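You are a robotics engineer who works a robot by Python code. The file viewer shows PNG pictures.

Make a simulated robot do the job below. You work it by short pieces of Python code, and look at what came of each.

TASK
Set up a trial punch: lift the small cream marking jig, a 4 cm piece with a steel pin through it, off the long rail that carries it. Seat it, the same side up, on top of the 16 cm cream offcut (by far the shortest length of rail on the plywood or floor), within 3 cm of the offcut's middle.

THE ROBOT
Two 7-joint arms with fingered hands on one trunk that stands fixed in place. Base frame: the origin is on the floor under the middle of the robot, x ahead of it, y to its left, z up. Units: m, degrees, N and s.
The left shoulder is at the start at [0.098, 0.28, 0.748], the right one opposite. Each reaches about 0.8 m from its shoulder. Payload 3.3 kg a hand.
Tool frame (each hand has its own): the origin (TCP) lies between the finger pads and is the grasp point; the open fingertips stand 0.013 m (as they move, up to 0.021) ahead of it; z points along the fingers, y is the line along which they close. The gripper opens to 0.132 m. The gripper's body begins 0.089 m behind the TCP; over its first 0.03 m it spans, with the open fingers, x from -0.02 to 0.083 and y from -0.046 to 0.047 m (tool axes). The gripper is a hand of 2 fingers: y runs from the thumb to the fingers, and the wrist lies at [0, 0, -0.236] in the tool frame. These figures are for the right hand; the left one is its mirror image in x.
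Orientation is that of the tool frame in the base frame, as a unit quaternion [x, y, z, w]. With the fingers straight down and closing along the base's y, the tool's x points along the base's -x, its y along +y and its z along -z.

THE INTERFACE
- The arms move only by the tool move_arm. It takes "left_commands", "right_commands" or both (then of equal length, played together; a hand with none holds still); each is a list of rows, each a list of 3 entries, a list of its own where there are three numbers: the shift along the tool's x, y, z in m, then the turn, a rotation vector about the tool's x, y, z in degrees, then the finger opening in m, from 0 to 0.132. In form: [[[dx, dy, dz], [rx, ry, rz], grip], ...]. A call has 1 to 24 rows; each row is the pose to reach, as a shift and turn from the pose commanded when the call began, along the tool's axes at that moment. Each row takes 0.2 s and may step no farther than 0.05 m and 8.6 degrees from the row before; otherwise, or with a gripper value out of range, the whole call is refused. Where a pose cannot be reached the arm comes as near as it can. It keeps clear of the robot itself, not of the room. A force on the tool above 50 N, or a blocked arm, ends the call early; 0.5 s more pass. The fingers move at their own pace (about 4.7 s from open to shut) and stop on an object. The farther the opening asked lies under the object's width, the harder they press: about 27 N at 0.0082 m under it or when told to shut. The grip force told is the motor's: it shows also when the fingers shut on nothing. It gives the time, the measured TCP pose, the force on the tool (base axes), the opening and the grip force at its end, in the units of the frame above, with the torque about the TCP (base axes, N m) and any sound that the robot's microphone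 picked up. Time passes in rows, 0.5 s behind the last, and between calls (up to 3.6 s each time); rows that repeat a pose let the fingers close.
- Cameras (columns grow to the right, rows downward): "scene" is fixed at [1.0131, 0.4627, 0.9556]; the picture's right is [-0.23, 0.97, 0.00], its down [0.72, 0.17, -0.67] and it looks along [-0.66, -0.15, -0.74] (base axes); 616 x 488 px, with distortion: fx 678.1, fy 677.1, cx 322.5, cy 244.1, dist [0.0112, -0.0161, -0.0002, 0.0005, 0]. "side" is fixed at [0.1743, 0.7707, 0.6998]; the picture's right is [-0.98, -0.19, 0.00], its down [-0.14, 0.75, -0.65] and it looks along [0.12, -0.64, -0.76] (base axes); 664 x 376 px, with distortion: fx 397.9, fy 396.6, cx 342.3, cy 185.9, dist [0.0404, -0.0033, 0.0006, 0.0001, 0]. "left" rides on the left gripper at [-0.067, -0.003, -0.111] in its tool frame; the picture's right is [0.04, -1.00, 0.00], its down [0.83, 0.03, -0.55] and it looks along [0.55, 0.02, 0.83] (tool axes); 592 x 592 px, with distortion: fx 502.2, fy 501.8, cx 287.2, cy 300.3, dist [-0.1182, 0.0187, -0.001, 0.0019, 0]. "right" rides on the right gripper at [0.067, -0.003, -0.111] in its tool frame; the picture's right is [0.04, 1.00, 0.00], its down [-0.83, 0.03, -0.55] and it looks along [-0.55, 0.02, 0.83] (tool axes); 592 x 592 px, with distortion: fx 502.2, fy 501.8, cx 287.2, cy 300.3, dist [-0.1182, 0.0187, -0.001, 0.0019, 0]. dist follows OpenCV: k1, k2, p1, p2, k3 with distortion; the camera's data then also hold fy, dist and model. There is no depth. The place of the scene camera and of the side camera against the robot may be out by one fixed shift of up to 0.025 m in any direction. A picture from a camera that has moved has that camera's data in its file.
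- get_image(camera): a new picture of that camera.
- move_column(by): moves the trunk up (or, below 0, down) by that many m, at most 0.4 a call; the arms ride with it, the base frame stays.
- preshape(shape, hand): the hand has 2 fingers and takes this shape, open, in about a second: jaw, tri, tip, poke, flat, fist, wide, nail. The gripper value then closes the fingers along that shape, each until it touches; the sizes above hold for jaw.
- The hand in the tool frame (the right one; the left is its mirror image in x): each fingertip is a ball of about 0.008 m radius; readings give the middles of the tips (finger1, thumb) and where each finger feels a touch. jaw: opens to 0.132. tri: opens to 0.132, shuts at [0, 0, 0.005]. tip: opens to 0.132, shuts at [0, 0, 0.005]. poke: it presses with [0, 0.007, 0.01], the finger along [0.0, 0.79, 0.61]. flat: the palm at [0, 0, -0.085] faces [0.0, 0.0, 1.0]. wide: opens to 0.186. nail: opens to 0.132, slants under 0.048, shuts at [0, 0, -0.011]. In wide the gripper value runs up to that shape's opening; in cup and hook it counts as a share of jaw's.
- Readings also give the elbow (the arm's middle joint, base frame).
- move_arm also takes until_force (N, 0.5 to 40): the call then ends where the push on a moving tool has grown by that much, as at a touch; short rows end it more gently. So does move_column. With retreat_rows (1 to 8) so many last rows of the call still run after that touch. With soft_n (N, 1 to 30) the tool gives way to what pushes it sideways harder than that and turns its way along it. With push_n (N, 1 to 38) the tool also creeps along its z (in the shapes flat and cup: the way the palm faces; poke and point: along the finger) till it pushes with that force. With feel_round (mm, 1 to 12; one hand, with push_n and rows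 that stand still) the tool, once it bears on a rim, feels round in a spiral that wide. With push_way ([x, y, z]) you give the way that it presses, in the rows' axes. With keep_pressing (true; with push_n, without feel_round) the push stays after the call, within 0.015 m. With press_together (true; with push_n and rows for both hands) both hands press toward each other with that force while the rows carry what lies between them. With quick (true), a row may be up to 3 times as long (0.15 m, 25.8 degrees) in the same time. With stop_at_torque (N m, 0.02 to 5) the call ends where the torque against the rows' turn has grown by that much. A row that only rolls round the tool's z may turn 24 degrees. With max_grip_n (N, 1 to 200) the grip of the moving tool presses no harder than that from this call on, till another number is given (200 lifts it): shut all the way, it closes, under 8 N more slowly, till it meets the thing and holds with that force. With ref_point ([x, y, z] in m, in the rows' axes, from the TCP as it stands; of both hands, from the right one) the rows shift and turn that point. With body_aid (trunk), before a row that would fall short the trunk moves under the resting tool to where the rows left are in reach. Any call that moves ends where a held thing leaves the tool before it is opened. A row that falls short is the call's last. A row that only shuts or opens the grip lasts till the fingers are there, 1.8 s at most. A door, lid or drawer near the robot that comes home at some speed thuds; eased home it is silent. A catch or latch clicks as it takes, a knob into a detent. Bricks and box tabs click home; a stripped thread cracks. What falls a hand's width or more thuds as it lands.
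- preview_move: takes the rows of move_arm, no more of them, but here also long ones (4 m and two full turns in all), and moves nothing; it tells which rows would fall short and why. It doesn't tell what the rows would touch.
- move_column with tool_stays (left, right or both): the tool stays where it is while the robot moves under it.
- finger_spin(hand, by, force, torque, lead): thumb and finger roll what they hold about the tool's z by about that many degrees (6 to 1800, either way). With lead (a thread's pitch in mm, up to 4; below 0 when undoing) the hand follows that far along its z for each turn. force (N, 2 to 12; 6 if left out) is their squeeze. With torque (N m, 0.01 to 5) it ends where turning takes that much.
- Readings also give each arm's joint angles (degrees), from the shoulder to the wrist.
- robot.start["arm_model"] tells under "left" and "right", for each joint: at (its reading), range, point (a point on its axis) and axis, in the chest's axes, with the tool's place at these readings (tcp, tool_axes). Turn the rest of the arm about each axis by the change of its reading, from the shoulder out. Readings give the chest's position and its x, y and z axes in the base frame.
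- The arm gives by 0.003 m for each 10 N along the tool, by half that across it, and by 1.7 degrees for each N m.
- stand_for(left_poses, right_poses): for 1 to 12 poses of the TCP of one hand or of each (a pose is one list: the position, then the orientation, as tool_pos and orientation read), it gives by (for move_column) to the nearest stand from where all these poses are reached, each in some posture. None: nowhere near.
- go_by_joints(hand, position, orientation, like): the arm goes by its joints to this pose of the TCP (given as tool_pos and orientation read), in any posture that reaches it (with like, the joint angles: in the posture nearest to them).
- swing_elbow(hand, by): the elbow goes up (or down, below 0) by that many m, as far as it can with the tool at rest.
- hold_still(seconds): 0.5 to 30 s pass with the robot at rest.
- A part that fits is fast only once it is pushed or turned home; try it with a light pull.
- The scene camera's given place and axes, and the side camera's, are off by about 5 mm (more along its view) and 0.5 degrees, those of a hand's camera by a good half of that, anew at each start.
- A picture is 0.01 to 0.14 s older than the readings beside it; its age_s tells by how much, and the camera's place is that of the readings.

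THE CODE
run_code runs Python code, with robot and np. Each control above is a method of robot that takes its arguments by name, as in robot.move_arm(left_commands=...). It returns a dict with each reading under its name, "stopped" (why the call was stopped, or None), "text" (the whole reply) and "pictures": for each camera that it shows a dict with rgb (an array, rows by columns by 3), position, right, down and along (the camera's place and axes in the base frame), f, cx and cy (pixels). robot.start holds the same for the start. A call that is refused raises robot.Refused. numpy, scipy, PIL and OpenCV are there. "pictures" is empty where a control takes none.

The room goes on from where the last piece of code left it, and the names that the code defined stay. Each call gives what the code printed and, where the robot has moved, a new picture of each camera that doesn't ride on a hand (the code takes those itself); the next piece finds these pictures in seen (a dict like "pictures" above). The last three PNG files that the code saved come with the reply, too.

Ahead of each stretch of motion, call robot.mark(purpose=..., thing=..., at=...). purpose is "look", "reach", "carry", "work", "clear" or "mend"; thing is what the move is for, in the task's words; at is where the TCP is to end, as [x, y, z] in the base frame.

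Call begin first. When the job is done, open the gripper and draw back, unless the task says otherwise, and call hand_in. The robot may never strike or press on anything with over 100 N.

Request:
begin()

```text
The code runs in /workdir/runs/start0.
time_s: 0.0
left_tool_pos: [0.1795, 0.5259, 0.19]
left_orientation: [-0.001, 1.0, -0.001, -0.002]
left_contact_force: [-0.5, 0.1, 0.2]
left_ft_torque: [0.01, -0.02, 0.01]
left_width: 0.1318
left_grasp_force: 0.0
left_shape: jaw
left_fingertips: [[-0.0003, 0.0741, 0.0051], [0.0, -0.0755, 0.0047]]
left_joint angles: [19.8, -5.3, 63.2, 95.8, 33.7, -89.9, -7.0]
left_elbow: [0.1006, 0.2789, 0.4567]
right_tool_pos: [0.3449, 0.0273, 0.2676]
right_orientation: [0.0, 1.0, 0.0, 0.0]
right_contact_force: [-0.2, -1.2, -0.4]
right_ft_torque: [-0.04, 0.03, 0.01]
right_width: 0.132
right_grasp_force: 0.0
right_shape: jaw
right_fingertips: [[0.0007, 0.0739, 0.0052], [-0.0002, -0.0738, 0.0058]]
right_joint angles: [78.0, -16.3, -88.0, 62.2, -83.9, -34.5, 76.0]
right_elbow: [0.3237, -0.1733, 0.5958]
trunk travel left (down, up): [-0.037, 0.724]
chest position: [0.0816, 0.0006, 0.7563]
chest axes: [[0.9244, -0.0006, -0.3814], [0.0, 1.0, -0.0016], [0.3814, 0.0015, 0.9244]]
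at 0 s; pictures: scene, side
```

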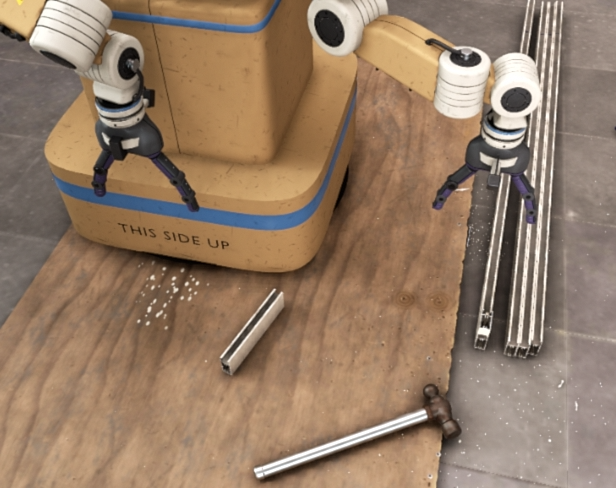

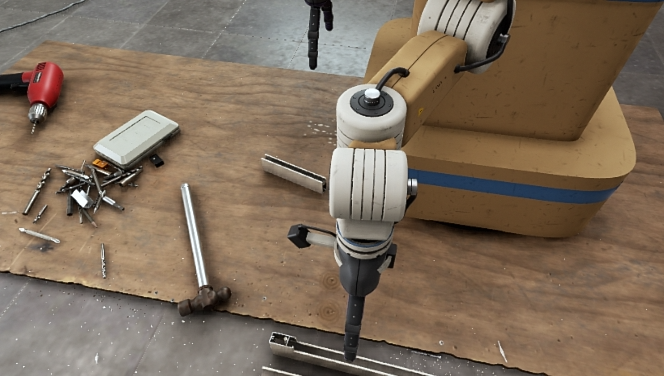

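```python
from PIL import Image
import cv2
print(robot.start.keys())
P={}
for c in ['scene','side','left','right']:
    r=robot.get_image(camera=c)
    P[c]=r['pictures'][c]
    print(c,{k:v for k,v in P[c].items() if k!='rgb'})
def crop(p,box,s,name):
    im=Image.fromarray(p['rgb']).crop(box)
    im=im.resize((im.width*s,im.height*s),Image.BICUBIC); im.save(name)
crop(P['scene'],(455,290,555,370),9,'a.png')
crop(P['side'],(250,315,350,376),9,'b.png')
Image.fromarray(P['left']['rgb']).save('c.png')
print(robot.start['arm_model'])
```

```text
dict_keys(['stopped', 'text', 'time_s', 'left_tool_pos', 'left_orientation', 'left_contact_force', 'left_ft_torque', 'left_width', 'left_grasp_force', 'left_shape', 'left_fingertips', 'left_joint angles', 'left_elbow', 'right_tool_pos', 'right_orientation', 'right_contact_force', 'right_ft_torque', 'right_width', 'right_grasp_force', 'right_shape', 'right_fingertips', 'right_joint angles', 'right_elbow', 'trunk travel left (down, up)', 'chest position', 'chest axes', 'pictures', 'arm_model'])
scene {'position': array([1.0131, 0.4627, 0.9556]), 'right': array([-0.2263,  0.9741,  0.    ]), 'down': array([ 0.7193,  0.1671, -0.6743]), 'along': array([-0.6568, -0.1526, -0.7384]), 'f': 678.1, 'cx': 322.5, 'cy': 244.1, 'fy': 677.1, 'dist': array([ 0.0112, -0.0161, -0.0002,  0.0005,  0.    ]), 'model': 'radial', 'age_s': 0.034}
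side {'position': array([0.1743, 0.7707, 0.6998]), 'right': array([-0.9819, -0.1896,  0.    ]), 'down': array([-0.1445,  0.7485, -0.6472]), 'along': array([ 0.1227, -0.6355, -0.7623]), 'f': 397.9, 'cx': 342.3, 'cy': 185.9, 'fy': 396.6, 'dist': array([ 0.0404, -0.0033,  0.0006,  0.0001,  0.    ]), 'model': 'radial', 'age_s': 0.059}
left {'position': array([0.247 , 0.5238, 0.3002]), 'right': array([-0.04  , -0.9992,  0.0027]), 'down': array([-0.8321,  0.0349,  0.5537]), 'along': array([-0.5532,  0.0199, -0.8328]), 'f': 502.2, 'cx': 287.2, 'cy': 300.3, 'fy': 501.8, 'dist': array([-0.1182,  0.0187, -0.001 ,  0.0019,  0.    ]), 'model': 'radial', 'age_s': 0.046}
right {'position': array([0.2793, 0.0258, 0.3806]), 'right': array([-0.04  ,  0.9992, -0.0015]), 'down': array([0.8334, 0.0342, 0.5516]), 'along': array([ 0.5512,  0.0209, -0.8341]), 'f': 502.2, 'cx': 287.2, 'cy': 300.3, 'fy': 501.8, 'dist': array([-0.1182,  0.0187, -0.001 ,  0.0019,  0.    ]), 'model': 'radial', 'age_s': 0.041}
{'left': {'at': [19.78, -5.26, 63.21, 95.76, 33.71, -89.85, -7.04], 'range': [[-66.0, 170.0], [-23.0, 147.0], [-147.0, 147.0], [2.0, 144.0], [-84.0, 84.0], [-115.0, 115.0], [-172.0, 172.0]], 'point': [[0.0175, 0.213, -0.0011], [0.0174, 0.279, -0.001], [0.0472, 0.2712, -0.0827], [0.1294, 0.278, -0.2713], [0.2223, 0.4549, -0.2634], [0.2143, 0.5252, -0.2667], [0.2354, 0.5253, -0.3175]], 'axis': [[0.0006, -1.0, -0.0015], [0.9397, 0.0001, 0.3419], [-0.3405, 0.0902, 0.9359], [0.825, -0.4488, 0.3434], [-0.384, 0.0005, 0.9233], [0.9164, 0.1227, 0.3811], [-0.3838, -0.0021, 0.9234]], 'slides': [False, False, False, False, False, False, False], 'tcp': [0.305, 0.5257, -0.485], 'tool_axes': [[-0.9234, 0.0, -0.3838], [-0.0009, 1.0, 0.0019], [0.3838, 0.0021, -0.9234]]}, 'right': {'at': [78.04, -16.3, -88.0,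 62.2, -83.88, -34.48, 75.99], 'range': [[-66.0, 170.0], [-23.0, 147.0], [-147.0, 147.0], [2.0, 144.0], [-84.0, 84.0], [-115.0, 115.0], [-172.0, 172.0]], 'point': [[0.0177, -0.2153, -0.0017], [0.0178, -0.2814, -0.0018], [0.0998, -0.2568, -0.0188], [0.2838, -0.1723, -0.056], [0.3507, 0.0161, -0.0639], [0.3372, 0.0259, -0.1327], [0.3583, 0.026, -0.1834]], 'axis': [[0.0006, -1.0, -0.0015], [-0.2037, 0.0013, -0.979], [0.9395, 0.2814, -0.1951], [0.2132, -0.0348, 0.9764], [0.9561, -0.1983, -0.2158], [0.2227, 0.9702, 0.0951], [0.3842, 0.0023, -0.9233]], 'slides': [False, False, False, False, False, False, False], 'tcp': [0.428, 0.0265, -0.3509], 'tool_axes': [[-0.9233, 0.0001, -0.3842], [-0.0008, 1.0, 0.0022], [0.3842, 0.0023, -0.9233]]}}
at 0 s; pictures: a.png, b.png, c.png
```

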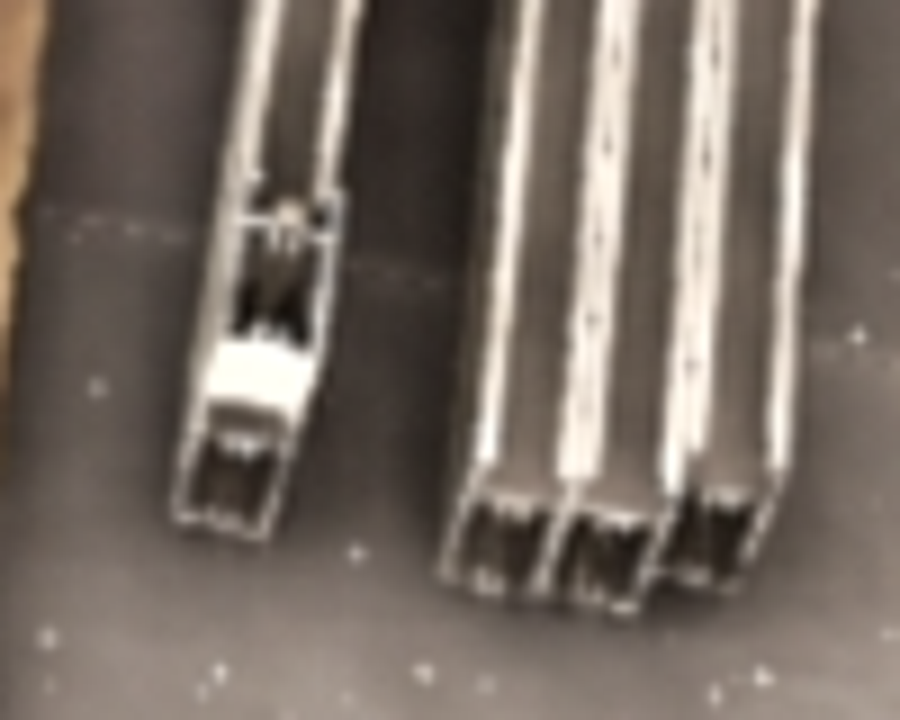

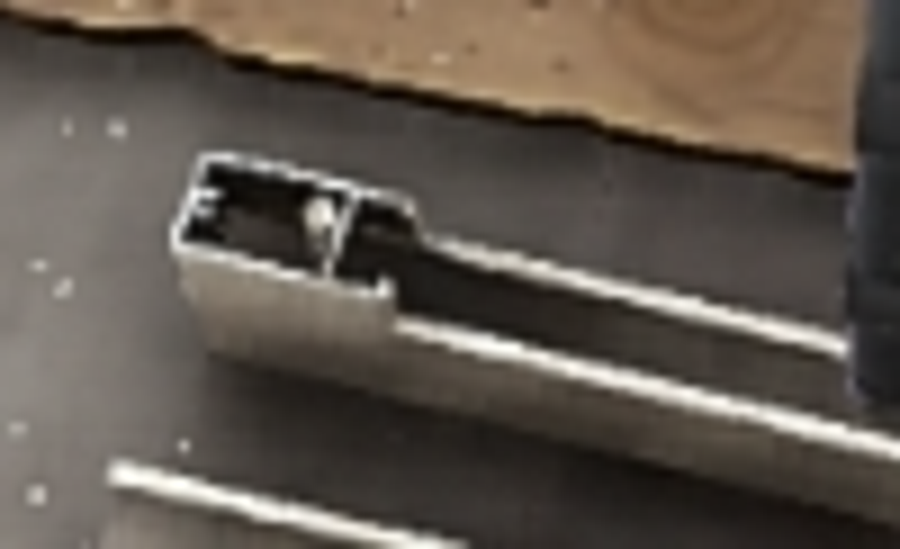

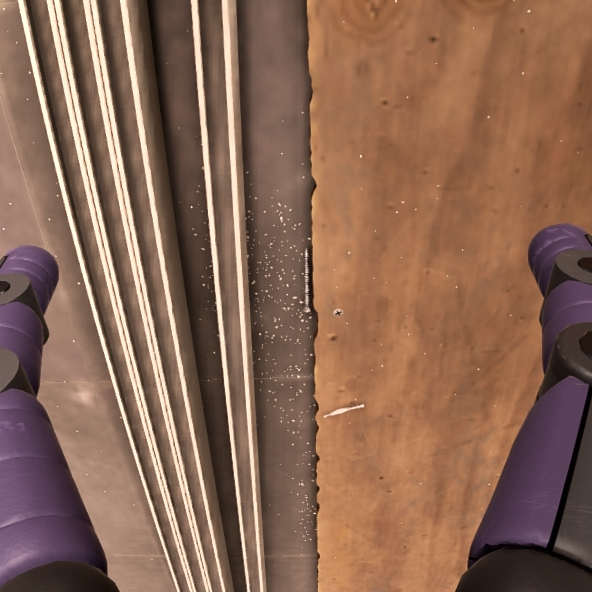

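```python
crop(P['scene'],(205,275,305,385),8,'a.png')
crop(P['side'],(250,140,340,205),9,'b.png')
Image.fromarray(P['right']['rgb']).save('c.png')
```

```text
at 0 s; pictures: a.png, b.png, c.png
```

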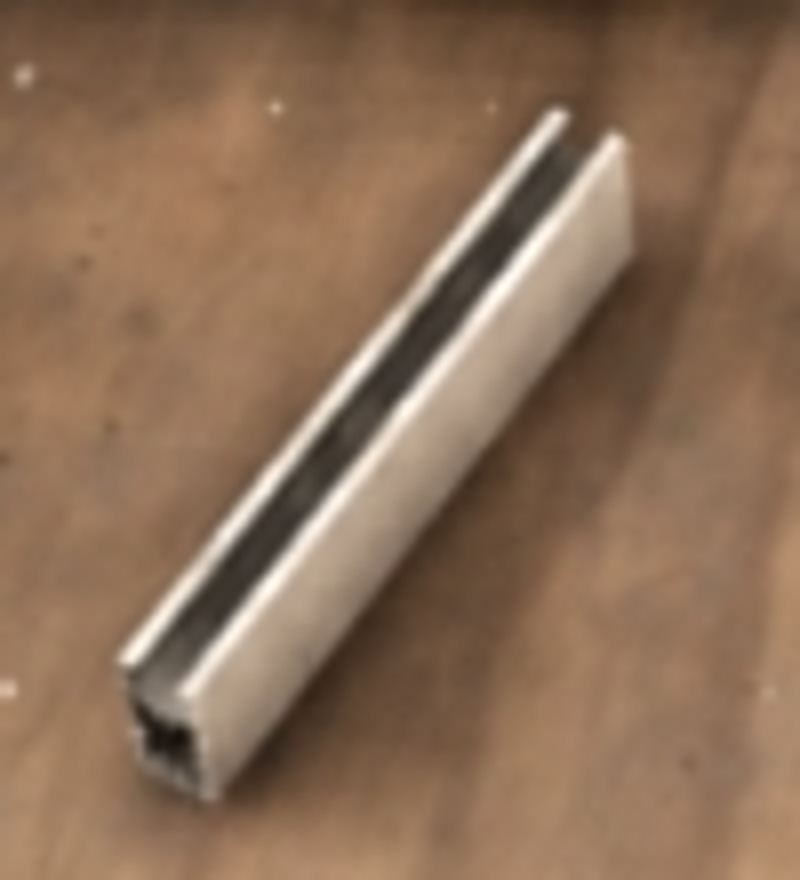

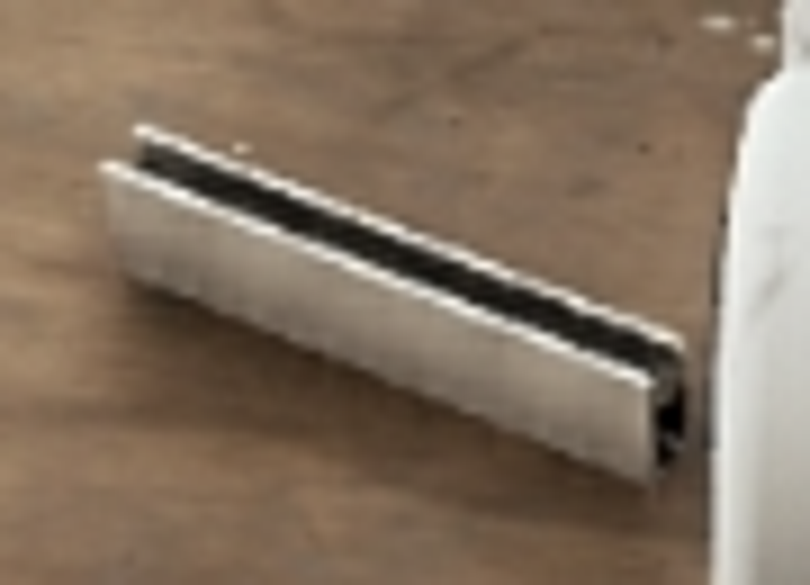

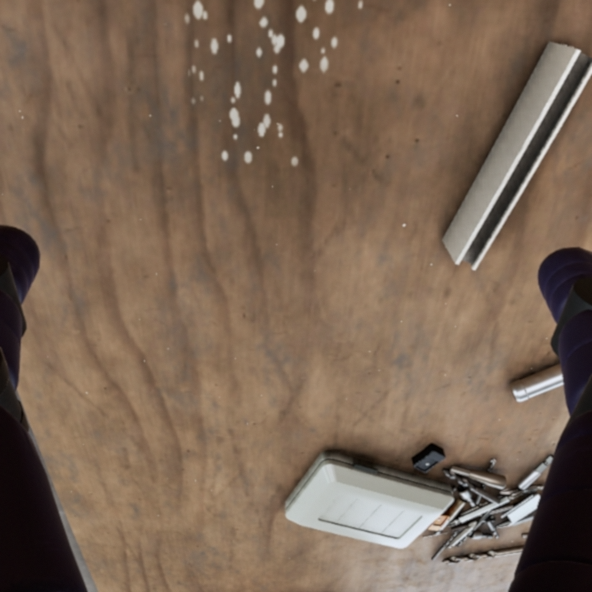

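```python
from scipy.spatial.transform import Rotation as R
np.set_printoptions(precision=4,suppress=True)
def K(p): return np.array([[p['f'],0,p['cx']],[0,p['fy'],p['cy']],[0,0,1.]])
def ray(p,uv):
    n=cv2.undistortPoints(np.array([[uv]],float),K(p),np.array(p['dist'],float))[0,0]
    d=p['right']*n[0]+p['down']*n[1]+p['along']
    return np.array(p['position']),d/np.linalg.norm(d)
def onz(p,uv,z):
    o,d=ray(p,uv); return o+d*(z-o[2])/d[2]
def tri(*obs):
    A=np.zeros((3,3));b=np.zeros(3);rs=[]
    for p,uv in obs:
        o,d=ray(p,uv);M=np.eye(3)-np.outer(d,d);A+=M;b+=M@o;rs.append((o,M))
    x=np.linalg.solve(A,b)
    return x,[round(float(np.linalg.norm(M@(x-o))),4) for o,M in rs]
def proj(p,X):
    X=np.atleast_2d(X)-p['position']
    Xc=np.stack([X@p['right'],X@p['down'],X@p['along']],1)
    return cv2.projectPoints(Xc,np.zeros(3),np.zeros(3),K(p),np.array(p['dist'],float))[0][:,0]
def c2(box,s,uv): return (box[0]+(uv[0]+.5)/s-.5,box[1]+(uv[1]+.5)/s-.5)
sc=lambda u,v:(P['scene'],c2((205,275),8,(u,v)))
sd=lambda u,v:(P['side'],c2((250,140),9,(u,v)))
print('offcut front -y',tri(sc(125,662),sd(138,130)))
print('offcut front +y',tri(sc(190,693),sd(104,166)))
print('offcut rear -y',tri(sc(560,110),sd(682,343)))
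print('offcut rear +y',tri(sc(620,135),sd(652,384)))
print('bottom front +y',tri(sc(215,800),sd(125,275)))
print('bottom rear +y',tri(sc(635,255),sd(650,487)))
sc2=lambda u,v:(P['scene'],c2((455,290),9,(u,v)))
sd2=lambda u,v:(P['side'],c2((250,315),9,(u,v)))
print('jig front -y',tri(sc2(222,340),sd2(205,157)))
print('jig front +y',tri(sc2(315,352),sd2(175,245)))
print('jig rear -y',tri(sc2(248,175),sd2(412,203)))
print('jig rear +y',tri(sc2(340,192),sd2(390,293)))
print('pin top',tri(sc2(288,212),sd2(318,212)))
print('rail bottom front +y',tri(sc2(265,537),sd2(212,350)))
crop(P['right'],(430,30,592,280),4,'a.png')
```

```text
offcut front -y (array([0.4739, 0.1693, 0.0467]), [0.0036, 0.0036])
offcut front +y (array([0.4781, 0.1841, 0.0473]), [0.0038, 0.0038])
offcut rear -y (array([0.3213, 0.2153, 0.048 ]), [0.0036, 0.0036])
offcut rear +y (array([0.3254, 0.2298, 0.0484]), [0.0035, 0.0035])
bottom front +y (array([0.4782, 0.1853, 0.0081]), [0.0036, 0.0036])
bottom rear +y (array([0.3274, 0.2316, 0.0101]), [0.0041, 0.0041])
jig front -y (array([0.331 , 0.5617, 0.0554]), [0.0031, 0.0031])
jig front +y (array([0.3312, 0.5779, 0.057 ]), [0.0031, 0.0031])
jig rear -y (array([0.2927, 0.5632, 0.0558]), [0.0035, 0.0035])
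jig rear +y (array([0.2925, 0.5794, 0.0558]), [0.0041, 0.0041])
pin top (array([0.3066, 0.5702, 0.0645]), [0.0031, 0.0031])
rail bottom front +y (array([0.3323, 0.5784, 0.0003]), [0.0038, 0.0038])
at 0 s; pictures: a.png
```

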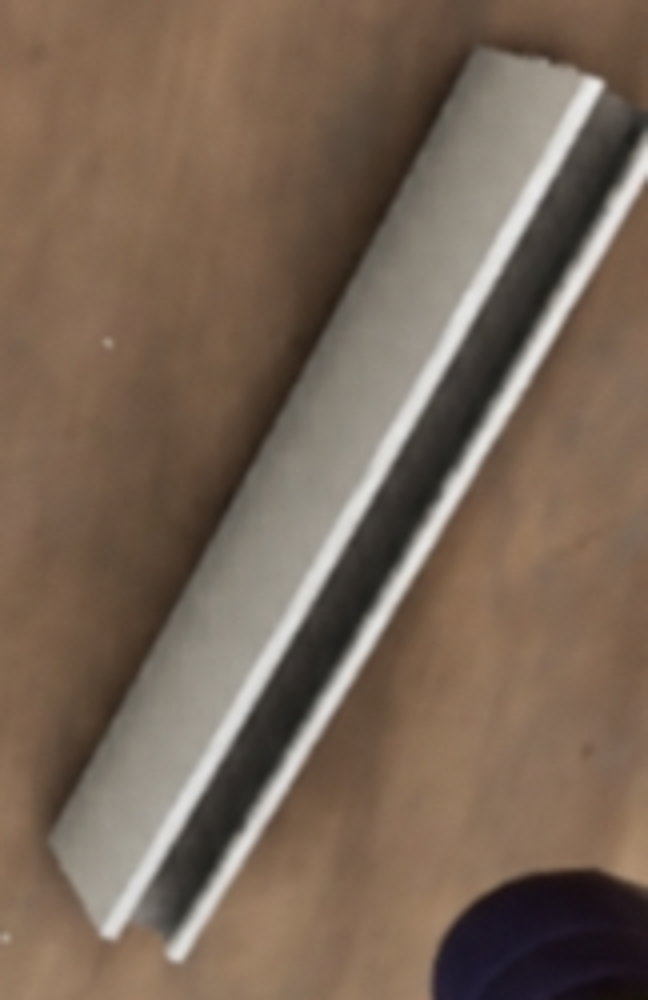

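```python
rt=lambda u,v:(P['right'],c2((430,30),4,(u,v)))
for z in [0.04,0.045,0.05,0.055,0.06]:
    a=onz(*rt(108,936),z);b=onz(*rt(175,958),z);c=onz(*rt(596,80),z)
    print(z,a,b,c,np.linalg.norm(a-c),np.linalg.norm(a-b),np.degrees(np.arctan2(*(a-c)[[1,0]])))
for z in [0,0.005,0.01,0.015,0.02]:
    a=onz(*rt(50,842),z);c=onz(*rt(478,47),z)
    print(z,a,c,np.linalg.norm(a-c))
print(tri(sc(125,662),rt(108,936)),tri(sd(138,130),rt(108,936)))
print(tri(sc(560,110),rt(596,80)),tri(sd(682,343),rt(596,80)))
for z in [0.04]:
    for uv in [(194,0),(228,0),(219,300),(243,300),(247,590),(262,590)]:
        print(uv,onz(P['left'],uv,z))
S=robot.start
tips=[]
for h in ['left','right']:
    Rm=R.from_quat(S[h+'_orientation'])
    for t in S[h+'_fingertips']:
        tips.append(np.array(S[h+'_tool_pos'])+Rm.apply(t))
tips=np.array(tips)
def over(p,X,box,s,name,r=3):
    im=Image.fromarray(p['rgb']).crop(box)
    im=np.array(im.resize((im.width*s,im.height*s),Image.BICUBIC))
    for u,v in proj(p,X):
        cv2.circle(im,(int((u-box[0]+.5)*s),int((v-box[1]+.5)*s)),r,(0,255,0),-1)
    Image.fromarray(im).save(name)
over(P['scene'],tips,(60,140,580,260),3,'a.png')
over(P['side'],tips,(260,0,420,376),3,'b.png')
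```

```text
0.04 [0.4645 0.1657 0.04  ] [0.4688 0.1804 0.04  ] [0.3036 0.2136 0.04  ] 0.16790118865780015 0.015316981657899676 -16.566131024110092
0.045 [0.4618 0.1637 0.045 ] [0.466  0.1781 0.045 ] [0.3032 0.2108 0.045 ] 0.1654364031519605 0.015092128726926389 -16.56613102411008
0.05 [0.459  0.1616 0.05  ] [0.4632 0.1759 0.05  ] [0.3028 0.2081 0.05  ] 0.1629716176461208 0.0148672757959531 -16.566131024110085
0.055 [0.4563 0.1595 0.055 ] [0.4605 0.1736 0.055 ] [0.3025 0.2053 0.055 ] 0.16050683214028105 0.01464242286497987 -16.566131024110103
0.06 [0.4536 0.1575 0.06  ] [0.4577 0.1713 0.06  ] [0.3021 0.2026 0.06  ] 0.15804204663444135 0.014417569934006554 -16.56613102411009
0 [0.4641 0.1645 0.    ] [0.3031 0.2119 0.    ] 0.16785405137908233
0.005 [0.4617 0.1626 0.005 ] [0.3028 0.2094 0.005 ] 0.16564892721488
0.01 [0.4593 0.1608 0.01  ] [0.3025 0.207  0.01  ] 0.1634438030506776
0.015 [0.4568 0.159  0.015 ] [0.3022 0.2046 0.015 ] 0.16123867888647528
0.02 [0.4544 0.1572 0.02  ] [0.3018 0.2021 0.02  ] 0.15903355472227293
(array([0.4684, 0.1684, 0.033 ]), [0.0002, 0.0002]) (array([0.4686, 0.1649, 0.0438]), [0.0054, 0.0054])
(array([0.3068, 0.2159, 0.0298]), [0.004, 0.004]) (array([0.3115, 0.2109, 0.0477]), [0.0086, 0.0086])
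(194, 0) [0.2419 0.5664 0.04  ]
(228, 0) [0.2409 0.5507 0.04  ]
(219, 300) [0.0762 0.5725 0.04  ]
(243, 300) [0.0755 0.5575 0.04  ]
(247, 590) [-0.3018  0.5891  0.04  ]
(262, 590) [-0.3021  0.5728  0.04  ]
at 0 s; pictures: a.png, b.png
```

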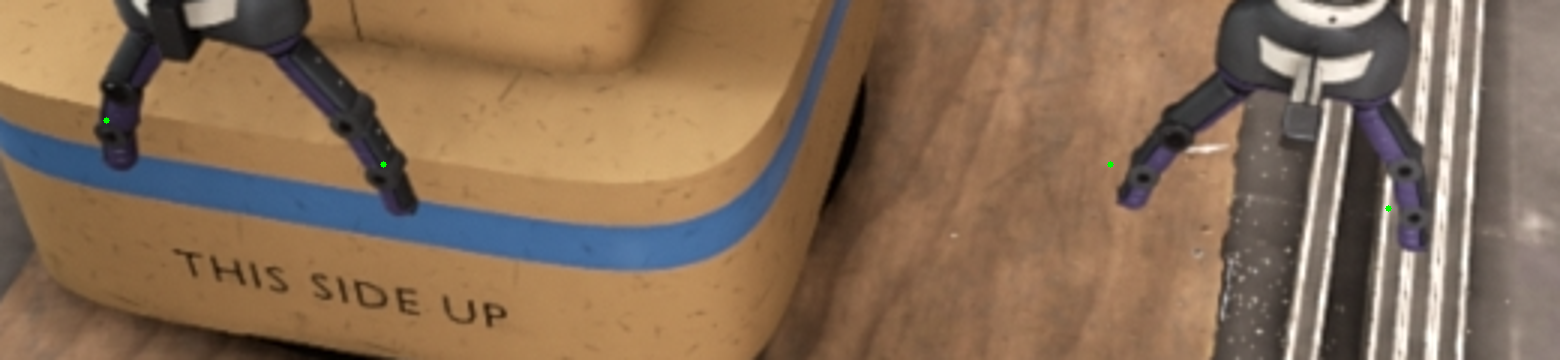

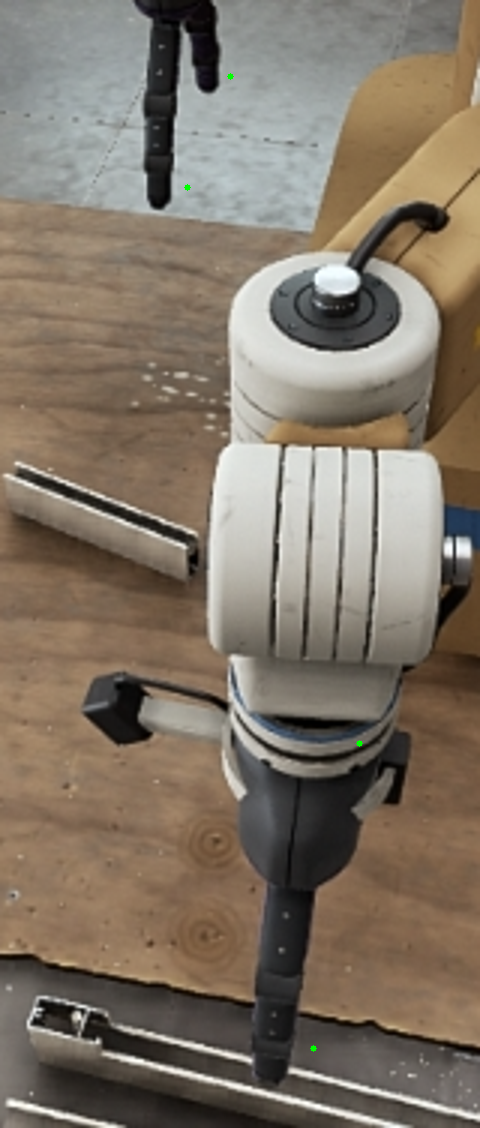

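```python
sc3=lambda u,v:(P['scene'],c2((60,140),3,(u,v)))
sd3=lambda u,v:(P['side'],c2((260,0),3,(u,v)))
print(tips)
for t,a,b in [(tips[0],(1412,238),(270,1068)),(tips[2],(401,202),(158,197)),(tips[3],(120,155),(207,82))]:
    x,e=tri(sc3(*a),sd3(*b));print(x,e,t-x)
def qdown(yaw): return (R.from_euler('z',yaw,degrees=True)*R.from_quat([0,1,0,0]))
G=[0.291,0.556,0.056];Pl=[0.383,0.19,0.068]
print(robot.stand_for(left_poses=[G+list(qdown(-2.3).as_quat()),Pl+list(qdown(-16.6).as_quat())])['text'])
def rows_to(p0,R0,poses):
    out=[]
    for p,Rr,g in poses:
        out.append([[float(v) for v in R0.inv().apply(np.array(p)-p0)],[float(v) for v in (R0.inv()*Rr).as_rotvec(degrees=True)],float(g)])
    return out
p0=np.array(S['left_tool_pos']);R0=R.from_quat(S['left_orientation'])
print(robot.preview_move(left_commands=rows_to(p0,R0,[([.291,.556,.12],qdown(-2.3),.05),(G,qdown(-2.3),.05),([.291,.556,.12],qdown(-2.3),.05),([.383,.19,.12],qdown(-16.6),.05),(Pl,qdown(-16.6),.05)]))['text'])
```

```text
[[ 0.1796  0.6     0.1848]
 [ 0.1796  0.4504  0.1855]
 [ 0.3442  0.1012  0.2624]
 [ 0.3451 -0.0465  0.2618]]
[0.1966 0.6122 0.1827] [0.0017, 0.0017] [-0.0169 -0.0123  0.002 ]
[0.3616 0.1153 0.2591] [0.0028, 0.0028] [-0.0174 -0.0141  0.0033]
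[ 0.3613 -0.0335  0.2591] [0.0031, 0.0031] [-0.0162 -0.013   0.0027]
by: None
left hand would fall short: row 2 (row 2: the arm is stretched; short by 0.004 m and 0.0 degrees; another posture of the arm reaches the last pose; with body_aid the robot looks for a place from which the rows are in reach)
left fingertips at the last pose, as now bent (base frame): [[0.404, 0.261, 0.063], [0.361, 0.118, 0.063]]
at 0 s; pictures: scene, side
```

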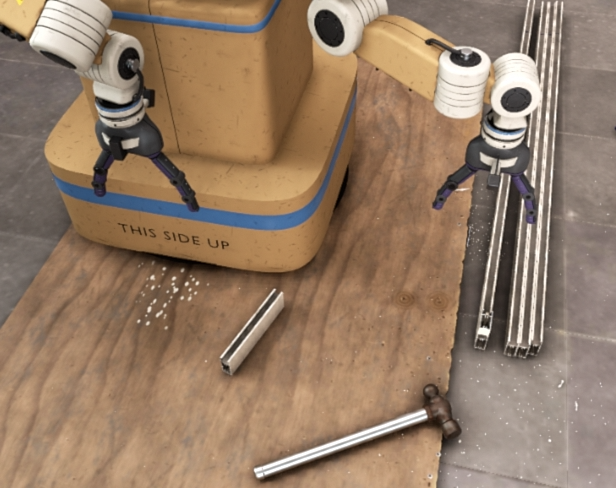

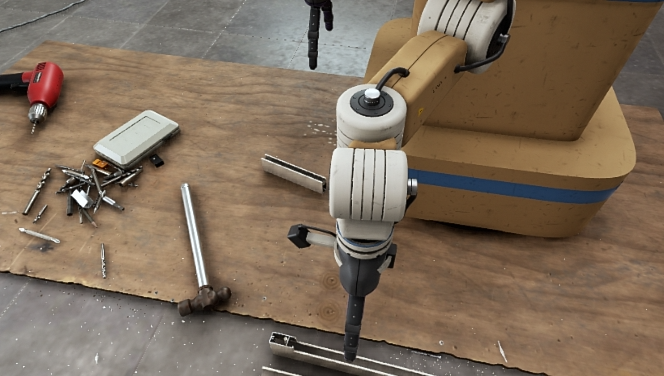

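```python
SH=np.array([-0.0168,-0.0131,0.0027])
def fix(p):
    p=dict(p);p['position']=np.array(p['position'])+SH;return p
def ql(yaw,lean): return R.from_euler('z',yaw,degrees=True)*R.from_euler('y',-lean,degrees=True)*R.from_quat([0,1,0,0])
for lean in [0,10,20]:
    for nm,pp,yaw in [('G',G,-2.3),('P',Pl,-16.6),('G+',[G[0],G[1],0.1],-2.3)]:
        print(lean,nm,robot.stand_for(left_poses=[list(pp)+[float(v) for v in ql(yaw,lean).as_quat()]])['text'])
    print(robot.preview_move(left_commands=rows_to(p0,R0,[([.291,.556,.12],ql(-2.3,lean),.05),(G,ql(-2.3,lean),.05),([.291,.556,.12],ql(-2.3,lean),.05),([.383,.19,.12],ql(-16.6,lean),.05),(Pl,ql(-16.6,lean),.05),([.383,.19,.05],ql(-16.6,lean),.05)]))['text'])
```

```text
0 G by: None
0 P by: None
0 G+ by: 0.0
left hand would fall short: row 2 (row 2: the arm is stretched; short by 0.004 m and 0.0 degrees; another posture of the arm reaches the last pose; with body_aid the robot looks for a place from which the rows are in reach)
left fingertips at the last pose, as now bent (base frame): [[0.404, 0.261, 0.045], [0.361, 0.118, 0.045]]
10 G by: None
10 P by: 0.0
10 G+ by: 0.0
every row is in reach
left fingertips at the last pose, as now bent (base frame): [[0.405, 0.261, 0.045], [0.362, 0.118, 0.045]]
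20 G by: None
20 P by: 0.0
20 G+ by: 0.0
every row is in reach
left fingertips at the last pose, as now bent (base frame): [[0.406, 0.26, 0.045], [0.363, 0.118, 0.045]]
at 0 s; pictures: scene, side
```

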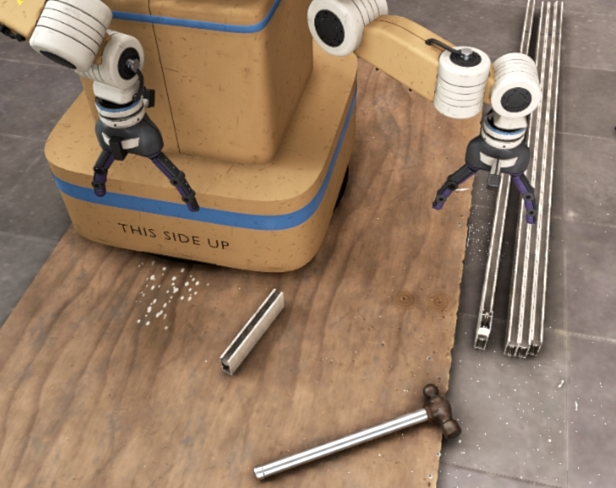

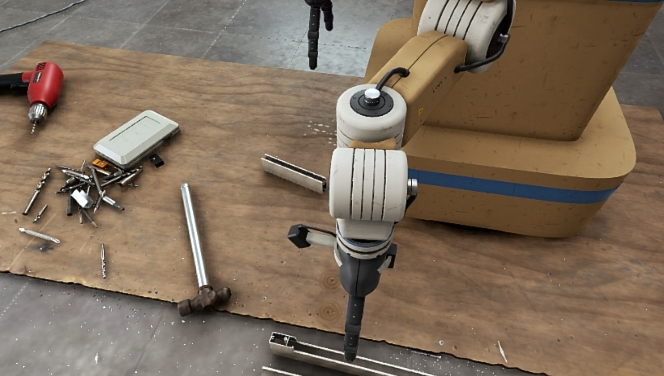

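```python
LEAN=15
print(robot.preview_move(left_commands=rows_to(p0,R0,[([.291,.556,.11],ql(-2.3,LEAN),.05),([.295,.557,.056],ql(-2.3,LEAN),.05),([.295,.557,.05],ql(-2.3,LEAN),.05),([.295,.557,.045],ql(-2.3,LEAN),.05)]))['text'])
from scipy.spatial.transform import Slerp
cmd={'p':p0.copy(),'R':R0,'g':0.132}
def ease(t): return t*t*(3-2*t)
def play(poses,**kw):
    r=robot.move_arm(left_commands=rows_to(cmd['p'],cmd['R'],poses),**kw)
    if r['stopped']:
        cmd.update(p=np.array(r['left_tool_pos']),R=R.from_quat(r['left_orientation']),g=poses[-1][2])
    else: cmd.update(p=np.array(poses[-1][0],float),R=poses[-1][1],g=poses[-1][2])
    return r
def line(p,Rr,g,n):
    sl=Slerp([0,1],R.concatenate([cmd['R'],Rr]))
    return [(cmd['p']+(np.array(p)-cmd['p'])*ease(i/n),sl(ease(i/n)),g) for i in range(1,n+1)]
def show(r):
    print('stopped',r['stopped'])
    for k in r:
        if k.startswith('left') or k in('time_s','trunk travel left (down, up)','right_tool_pos') or 'sound' in k: print(k,r[k])
robot.mark(purpose='reach',thing='marking jig',at=[0.292,0.557,0.105])
r=play(line([0.292,0.557,0.105],ql(-2.3,LEAN),0.042,14))
print(r['text'])
L1=robot.get_image(camera='left')['pictures']['left'];r1=r
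Image.fromarray(L1['rgb']).resize((1184,1184),Image.BICUBIC).save('a.png')
```

```text
left hand would fall short: row 4 (row 4: the arm is stretched; short by 0.005 m and 0.0 degrees; no clear posture reaches the last pose from here; with body_aid the robot looks for a place from which the rows are in reach)
left fingertips at the last pose, as now bent (base frame): [[0.3, 0.631, 0.041], [0.294, 0.482, 0.04]]
time_s: 3.2
left_tool_pos: [0.2924, 0.5566, 0.1042]
left_orientation: [0.019, 0.991, -0.001, 0.132]
left_contact_force: [-0.5, 0.7, 0.0]
left_ft_torque: [0.0, -0.01, 0.0]
left_width: 0.0416
left_grasp_force: 0.1
left_shape: jaw
left_fingertips: [[0.0007, 0.0288, 0.005], [-0.0001, -0.0293, 0.0041]]
left_joint angles: [42.6, 5.0, 91.7, 57.9, 11.5, -62.7, -14.1]
left_elbow: [0.1983, 0.3354, 0.477]
right_tool_pos: [0.3447, 0.0276, 0.2678]
right_orientation: [0.0, 1.0, -0.001, -0.001]
right_contact_force: [-0.5, 1.1, -0.5]
right_ft_torque: [0.0, 0.0, 0.03]
right_width: 0.132
right_grasp_force: 0.0
right_shape: jaw
right_fingertips: [[0.0007, 0.0739, 0.0052], [-0.0002, -0.0738, 0.0058]]
right_joint angles: [78.1, -16.4, -88.0, 62.1, -84.0, -34.5, 76.1]
right_elbow: [0.3237, -0.1721, 0.6022]
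left joints allow a turn about the tool's z of: [360.0, -260.0]
trunk travel left (down, up): [-0.037, 0.724]
chest position: [0.082, 0.0008, 0.7563]
chest axes: [[0.9243, -0.0007, -0.3818], [0.0, 1.0, -0.0018], [0.3818, 0.0017, 0.9243]]
at 3 s; pictures: scene, side, a.png
```

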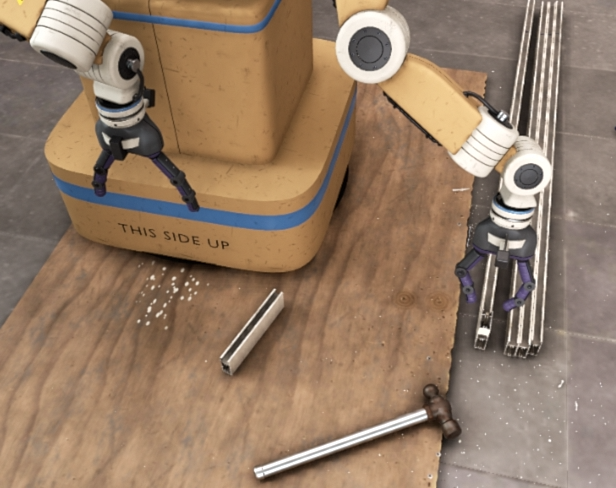

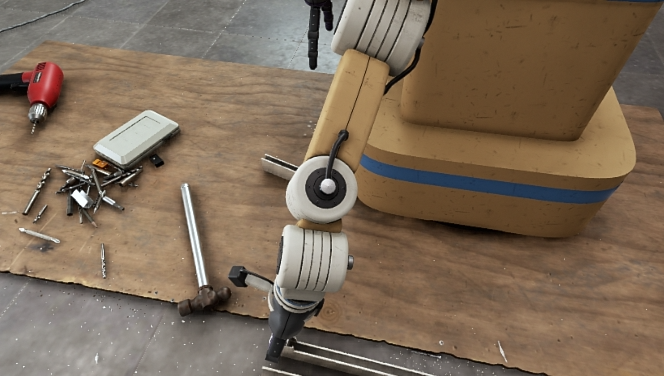

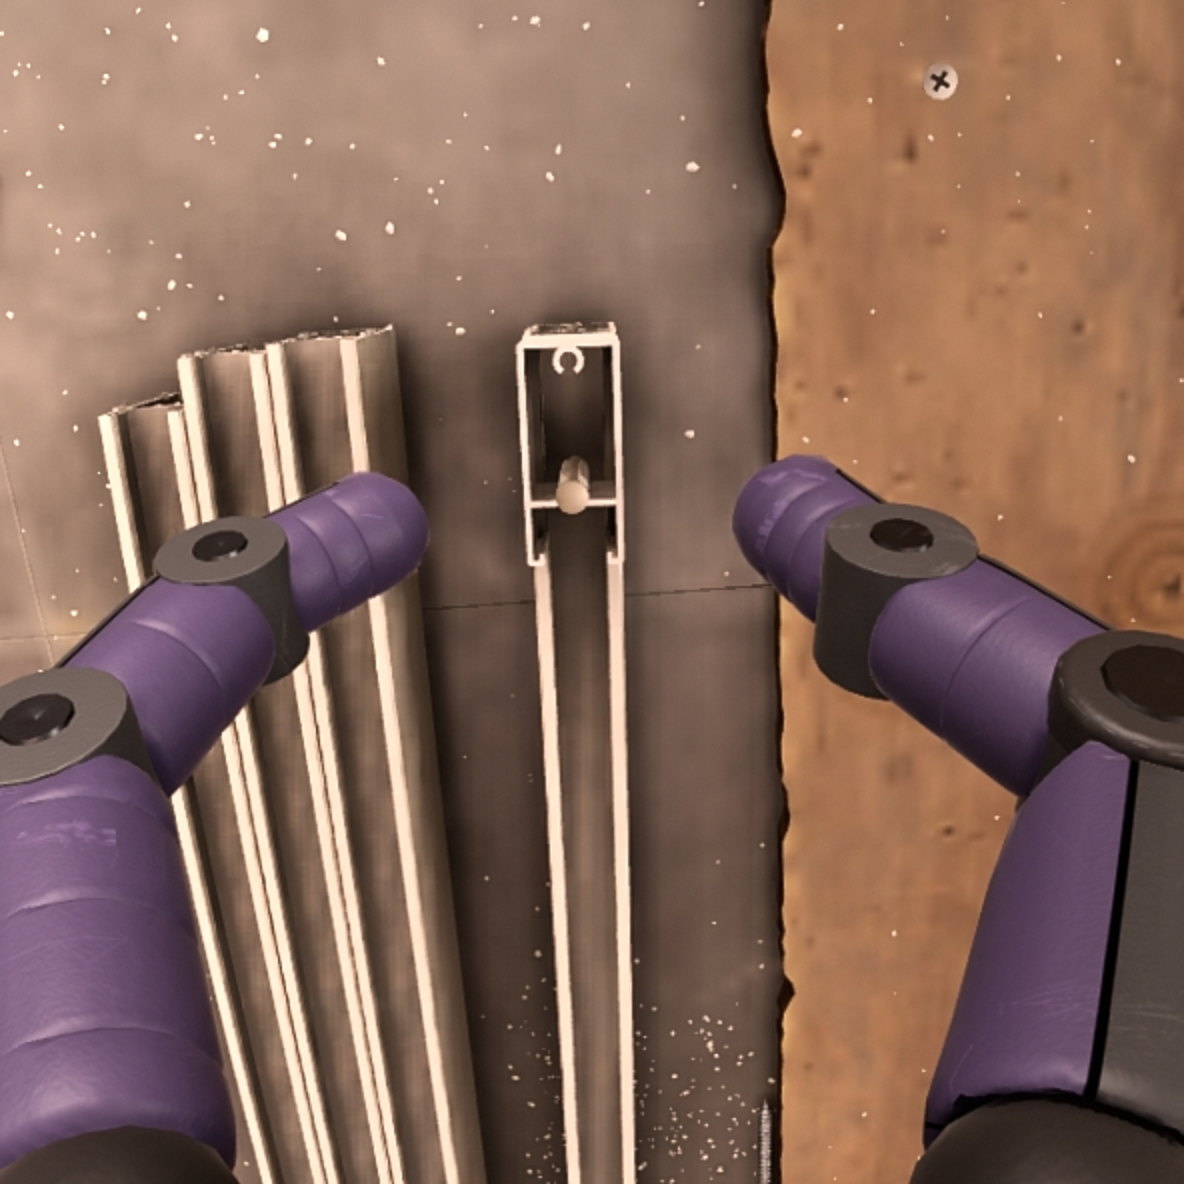

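```python
def tipsw(r):
    return np.array(r['left_tool_pos'])+R.from_quat(r['left_orientation']).apply(r['left_fingertips'])
over(L1,tipsw(r1),(150,140,450,330),5,'a.png')
crop(L1,(245,150,330,300),8,'b.png')
l=lambda u,v:(L1,c2((0,0),2,(u,v)))
for z in [0.05,0.055,0.06]:
    c=[onz(*l(*uv),z) for uv in [(516,343),(621,340),(527,567),(626,563)]]
    print(z,np.array(c),np.mean(c,0),np.linalg.norm(c[0]-c[1]),np.linalg.norm(c[2]-c[3]),np.linalg.norm(c[0]-c[2]),np.linalg.norm(c[1]-c[3]))
for z in [0.035,0.04,0.045]:
    c=[onz(*l(*uv),z) for uv in [(534,580),(623,580),(567,1180),(636,1180)]]
    d=(c[0]+c[1]-c[2]-c[3])
    print(z,np.array(c),np.linalg.norm(c[0]-c[1]),np.degrees(np.arctan2(d[1],d[0])))
F={c:fix(P[c]) for c in ['scene','side']}
sc2=lambda u,v:(F['scene'],c2((455,290),9,(u,v)))
sd2=lambda u,v:(F['side'],c2((250,315),9,(u,v)))
print('jig front -y',tri(sc2(222,340),sd2(205,157),l(618,343)))
print('jig front +y',tri(sc2(315,352),sd2(175,245),l(520,346)))
print('jig rear -y',tri(sc2(248,175),sd2(412,203),l(622,560)))
print('jig rear +y',tri(sc2(340,192),sd2(390,293),l(531,563)))
print('pin top',tri(sc2(288,212),sd2(318,212),l(572,497)))
over(fix(seen['scene']),tipsw(r1),(440,260,550,360),8,'c.png')
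```

```text
0.05 [[0.3166 0.5666 0.05  ]
 [0.3157 0.5484 0.05  ]
 [0.2761 0.5683 0.05  ]
 [0.2755 0.5501 0.05  ]] [0.296  0.5583 0.05  ] 0.018173545960960515 0.018275101729083455 0.04052820620013934 0.04019944330780568
0.055 [[0.3169 0.5662 0.055 ]
 [0.316  0.5485 0.055 ]
 [0.2775 0.5679 0.055 ]
 [0.277  0.5502 0.055 ]] [0.2969 0.5582 0.055 ] 0.017662191263128246 0.017760889525113822 0.03938785149557721 0.03906833910668565
0.06 [[0.3172 0.5658 0.06  ]
 [0.3163 0.5487 0.06  ]
 [0.279  0.5675 0.06  ]
 [0.2784 0.5503 0.06  ]] [0.2978 0.5581 0.06  ] 0.01715083656529586 0.017246677321144082 0.038247496791014975 0.03793723490556561
0.035 [[0.2689 0.5685 0.035 ]
 [0.2676 0.5506 0.035 ]
 [0.103  0.5755 0.035 ]
 [0.1018 0.5573 0.035 ]] 0.017882635707311505 -2.3628540956517536
0.04 [[0.2704 0.5681 0.04  ]
 [0.2691 0.5507 0.04  ]
 [0.1088 0.5749 0.04  ]
 [0.1076 0.5572 0.04  ]] 0.017418633742928714 -2.362854095651776
0.045 [[0.272  0.5677 0.045 ]
 [0.2707 0.5508 0.045 ]
 [0.1146 0.5743 0.045 ]
 [0.1135 0.5571 0.045 ]] 0.016954631778545923 -2.3628540956517594
jig front -y (array([0.3149, 0.5488, 0.0584]), [0.0028, 0.0035, 0.001])
jig front +y (array([0.3153, 0.5649, 0.0601]), [0.0027, 0.0036, 0.0014])
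jig rear -y (array([0.2768, 0.5503, 0.0583]), [0.003, 0.0042, 0.0018])
jig rear +y (array([0.2769, 0.5664, 0.0583]), [0.0036, 0.0049, 0.0022])
pin top (array([0.2908, 0.5575, 0.0673]), [0.0024, 0.004, 0.0018])
at 3 s; pictures: a.png, b.png, c.png
```

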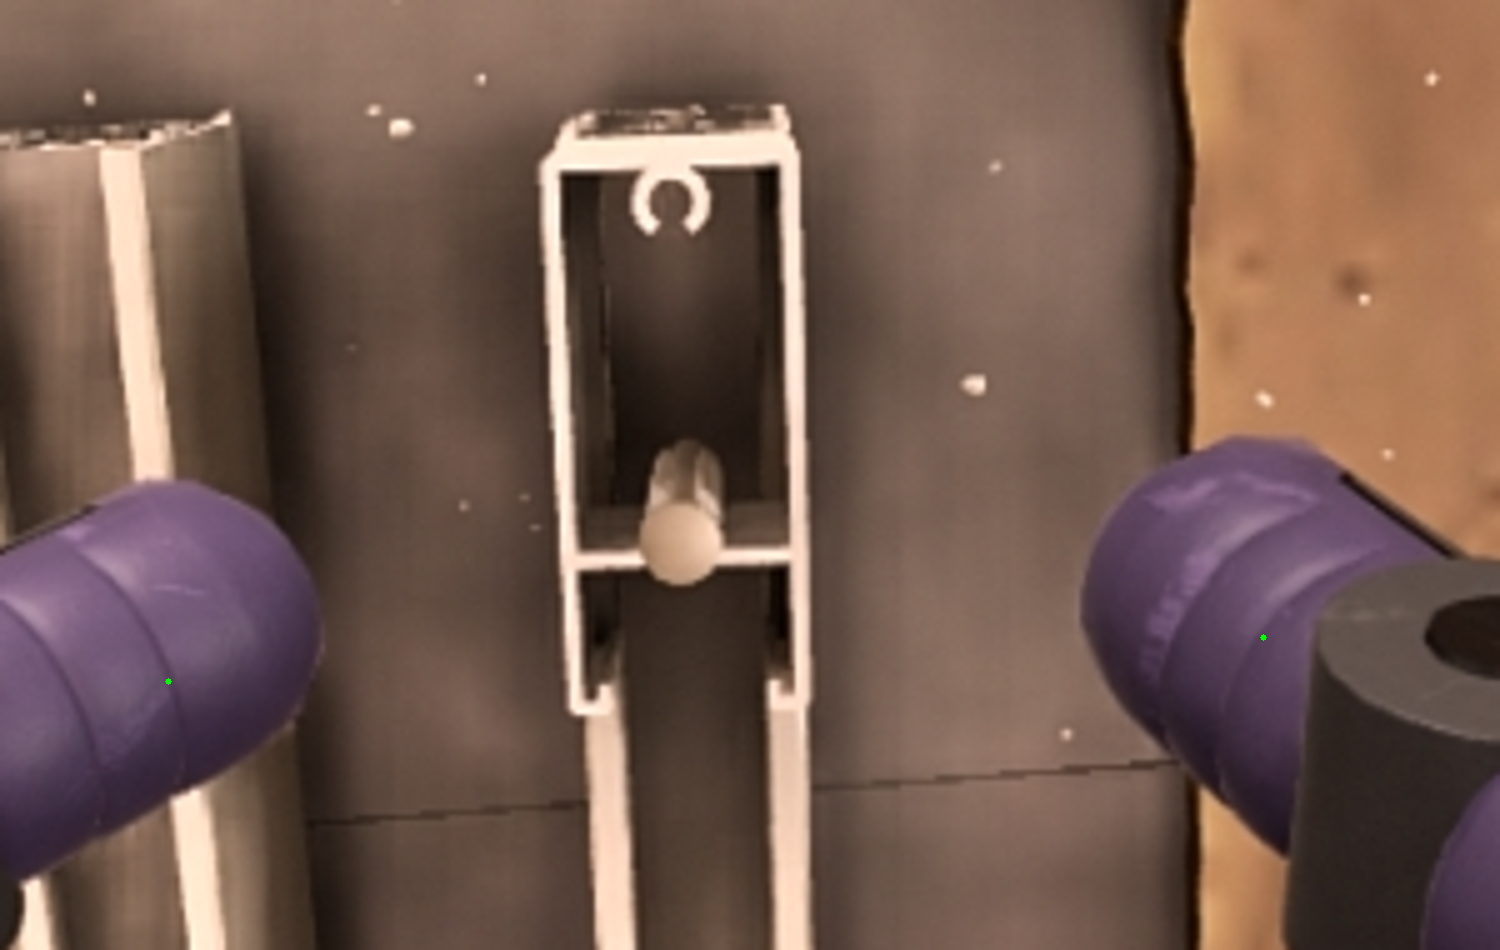

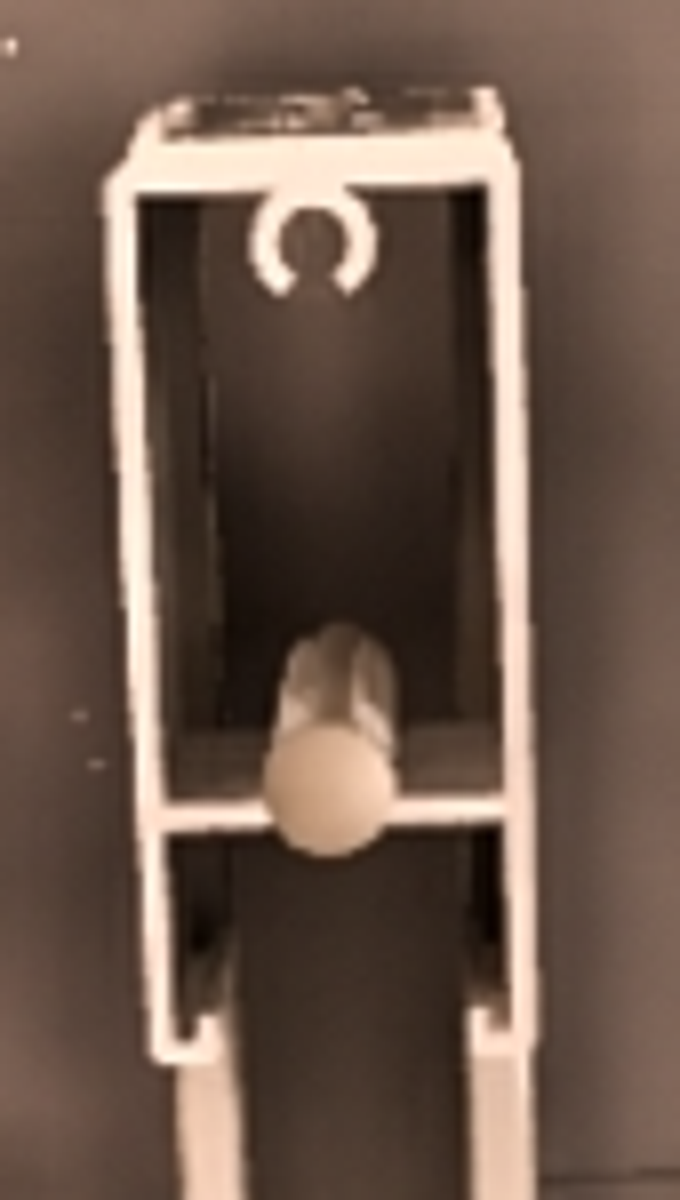

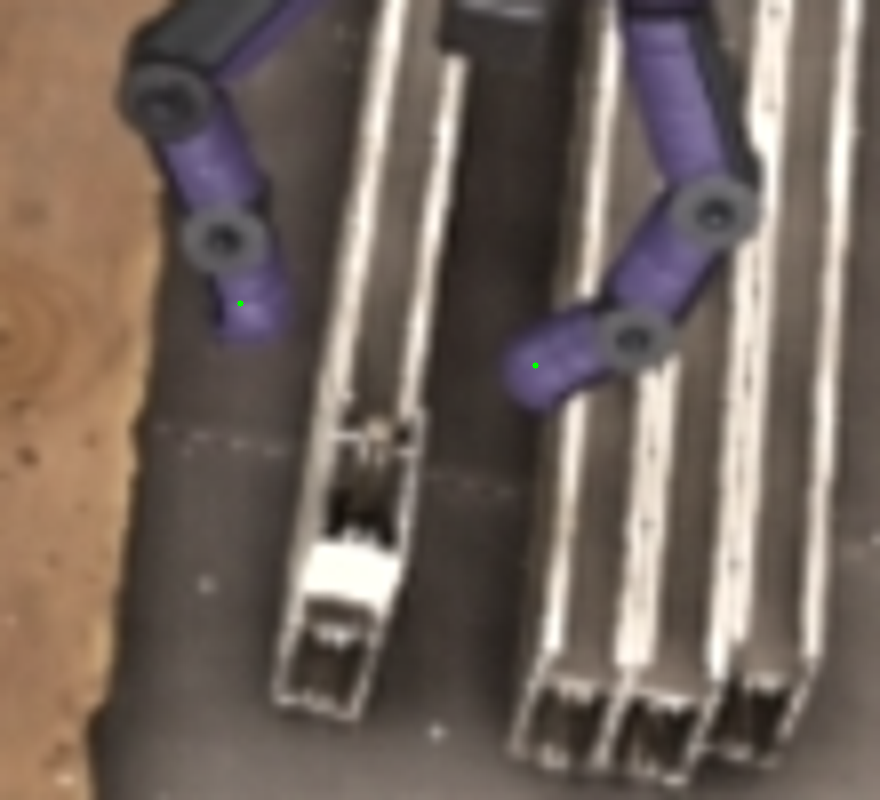

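```python
Gp=[0.2915,0.5577,0.0542]
robot.mark(purpose='reach',thing='marking jig',at=Gp)
ps=line(Gp,ql(-2.3,LEAN),0.032,8)
print(robot.preview_move(left_commands=rows_to(cmd['p'],cmd['R'],ps))['text'])
r=play(ps);show(r);print(tipsw(r))
L2=robot.get_image(camera='left')['pictures']['left'];r2=r
over(L2,tipsw(r2),(150,140,450,380),4,'a.png')
s2=fix(robot.get_image(camera='scene')['pictures']['scene'])
d2=fix(robot.get_image(camera='side')['pictures']['side'])
over(s2,tipsw(r2),(440,280,550,370),8,'b.png')
over(d2,tipsw(r2),(240,300,340,376),8,'c.png')
```

```text
every row is in reach
left fingertips at the last pose, as now bent (base frame): [[0.295, 0.587, 0.05], [0.292, 0.529, 0.051]]
stopped None
time_s 5.7
left_tool_pos [0.2921, 0.557, 0.0539]
left_orientation [0.019, 0.991, -0.001, 0.132]
left_contact_force [0.0, -0.1, 0.7]
left_ft_torque [-0.01, 0.01, 0.0]
left_width 0.0312
left_grasp_force 0.1
left_shape jaw
left_fingertips [[0.0, 0.0244, 0.0059], [-0.0004, -0.0253, 0.0044]]
left_joint angles [40.1, 17.3, 95.0, 26.9, 5.7, -44.1, -10.9]
left_elbow [0.1811, 0.394, 0.4899]
right_tool_pos [0.3447, 0.0276, 0.2678]
left joints allow a turn about the tool's z of [210.0, -210.0]
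trunk travel left (down, up) [-0.037, 0.724]
[[0.2946 0.5813 0.0483]
 [0.2927 0.5317 0.0497]]
at 6 s; pictures: scene, side, a.png, b.png, c.png
```

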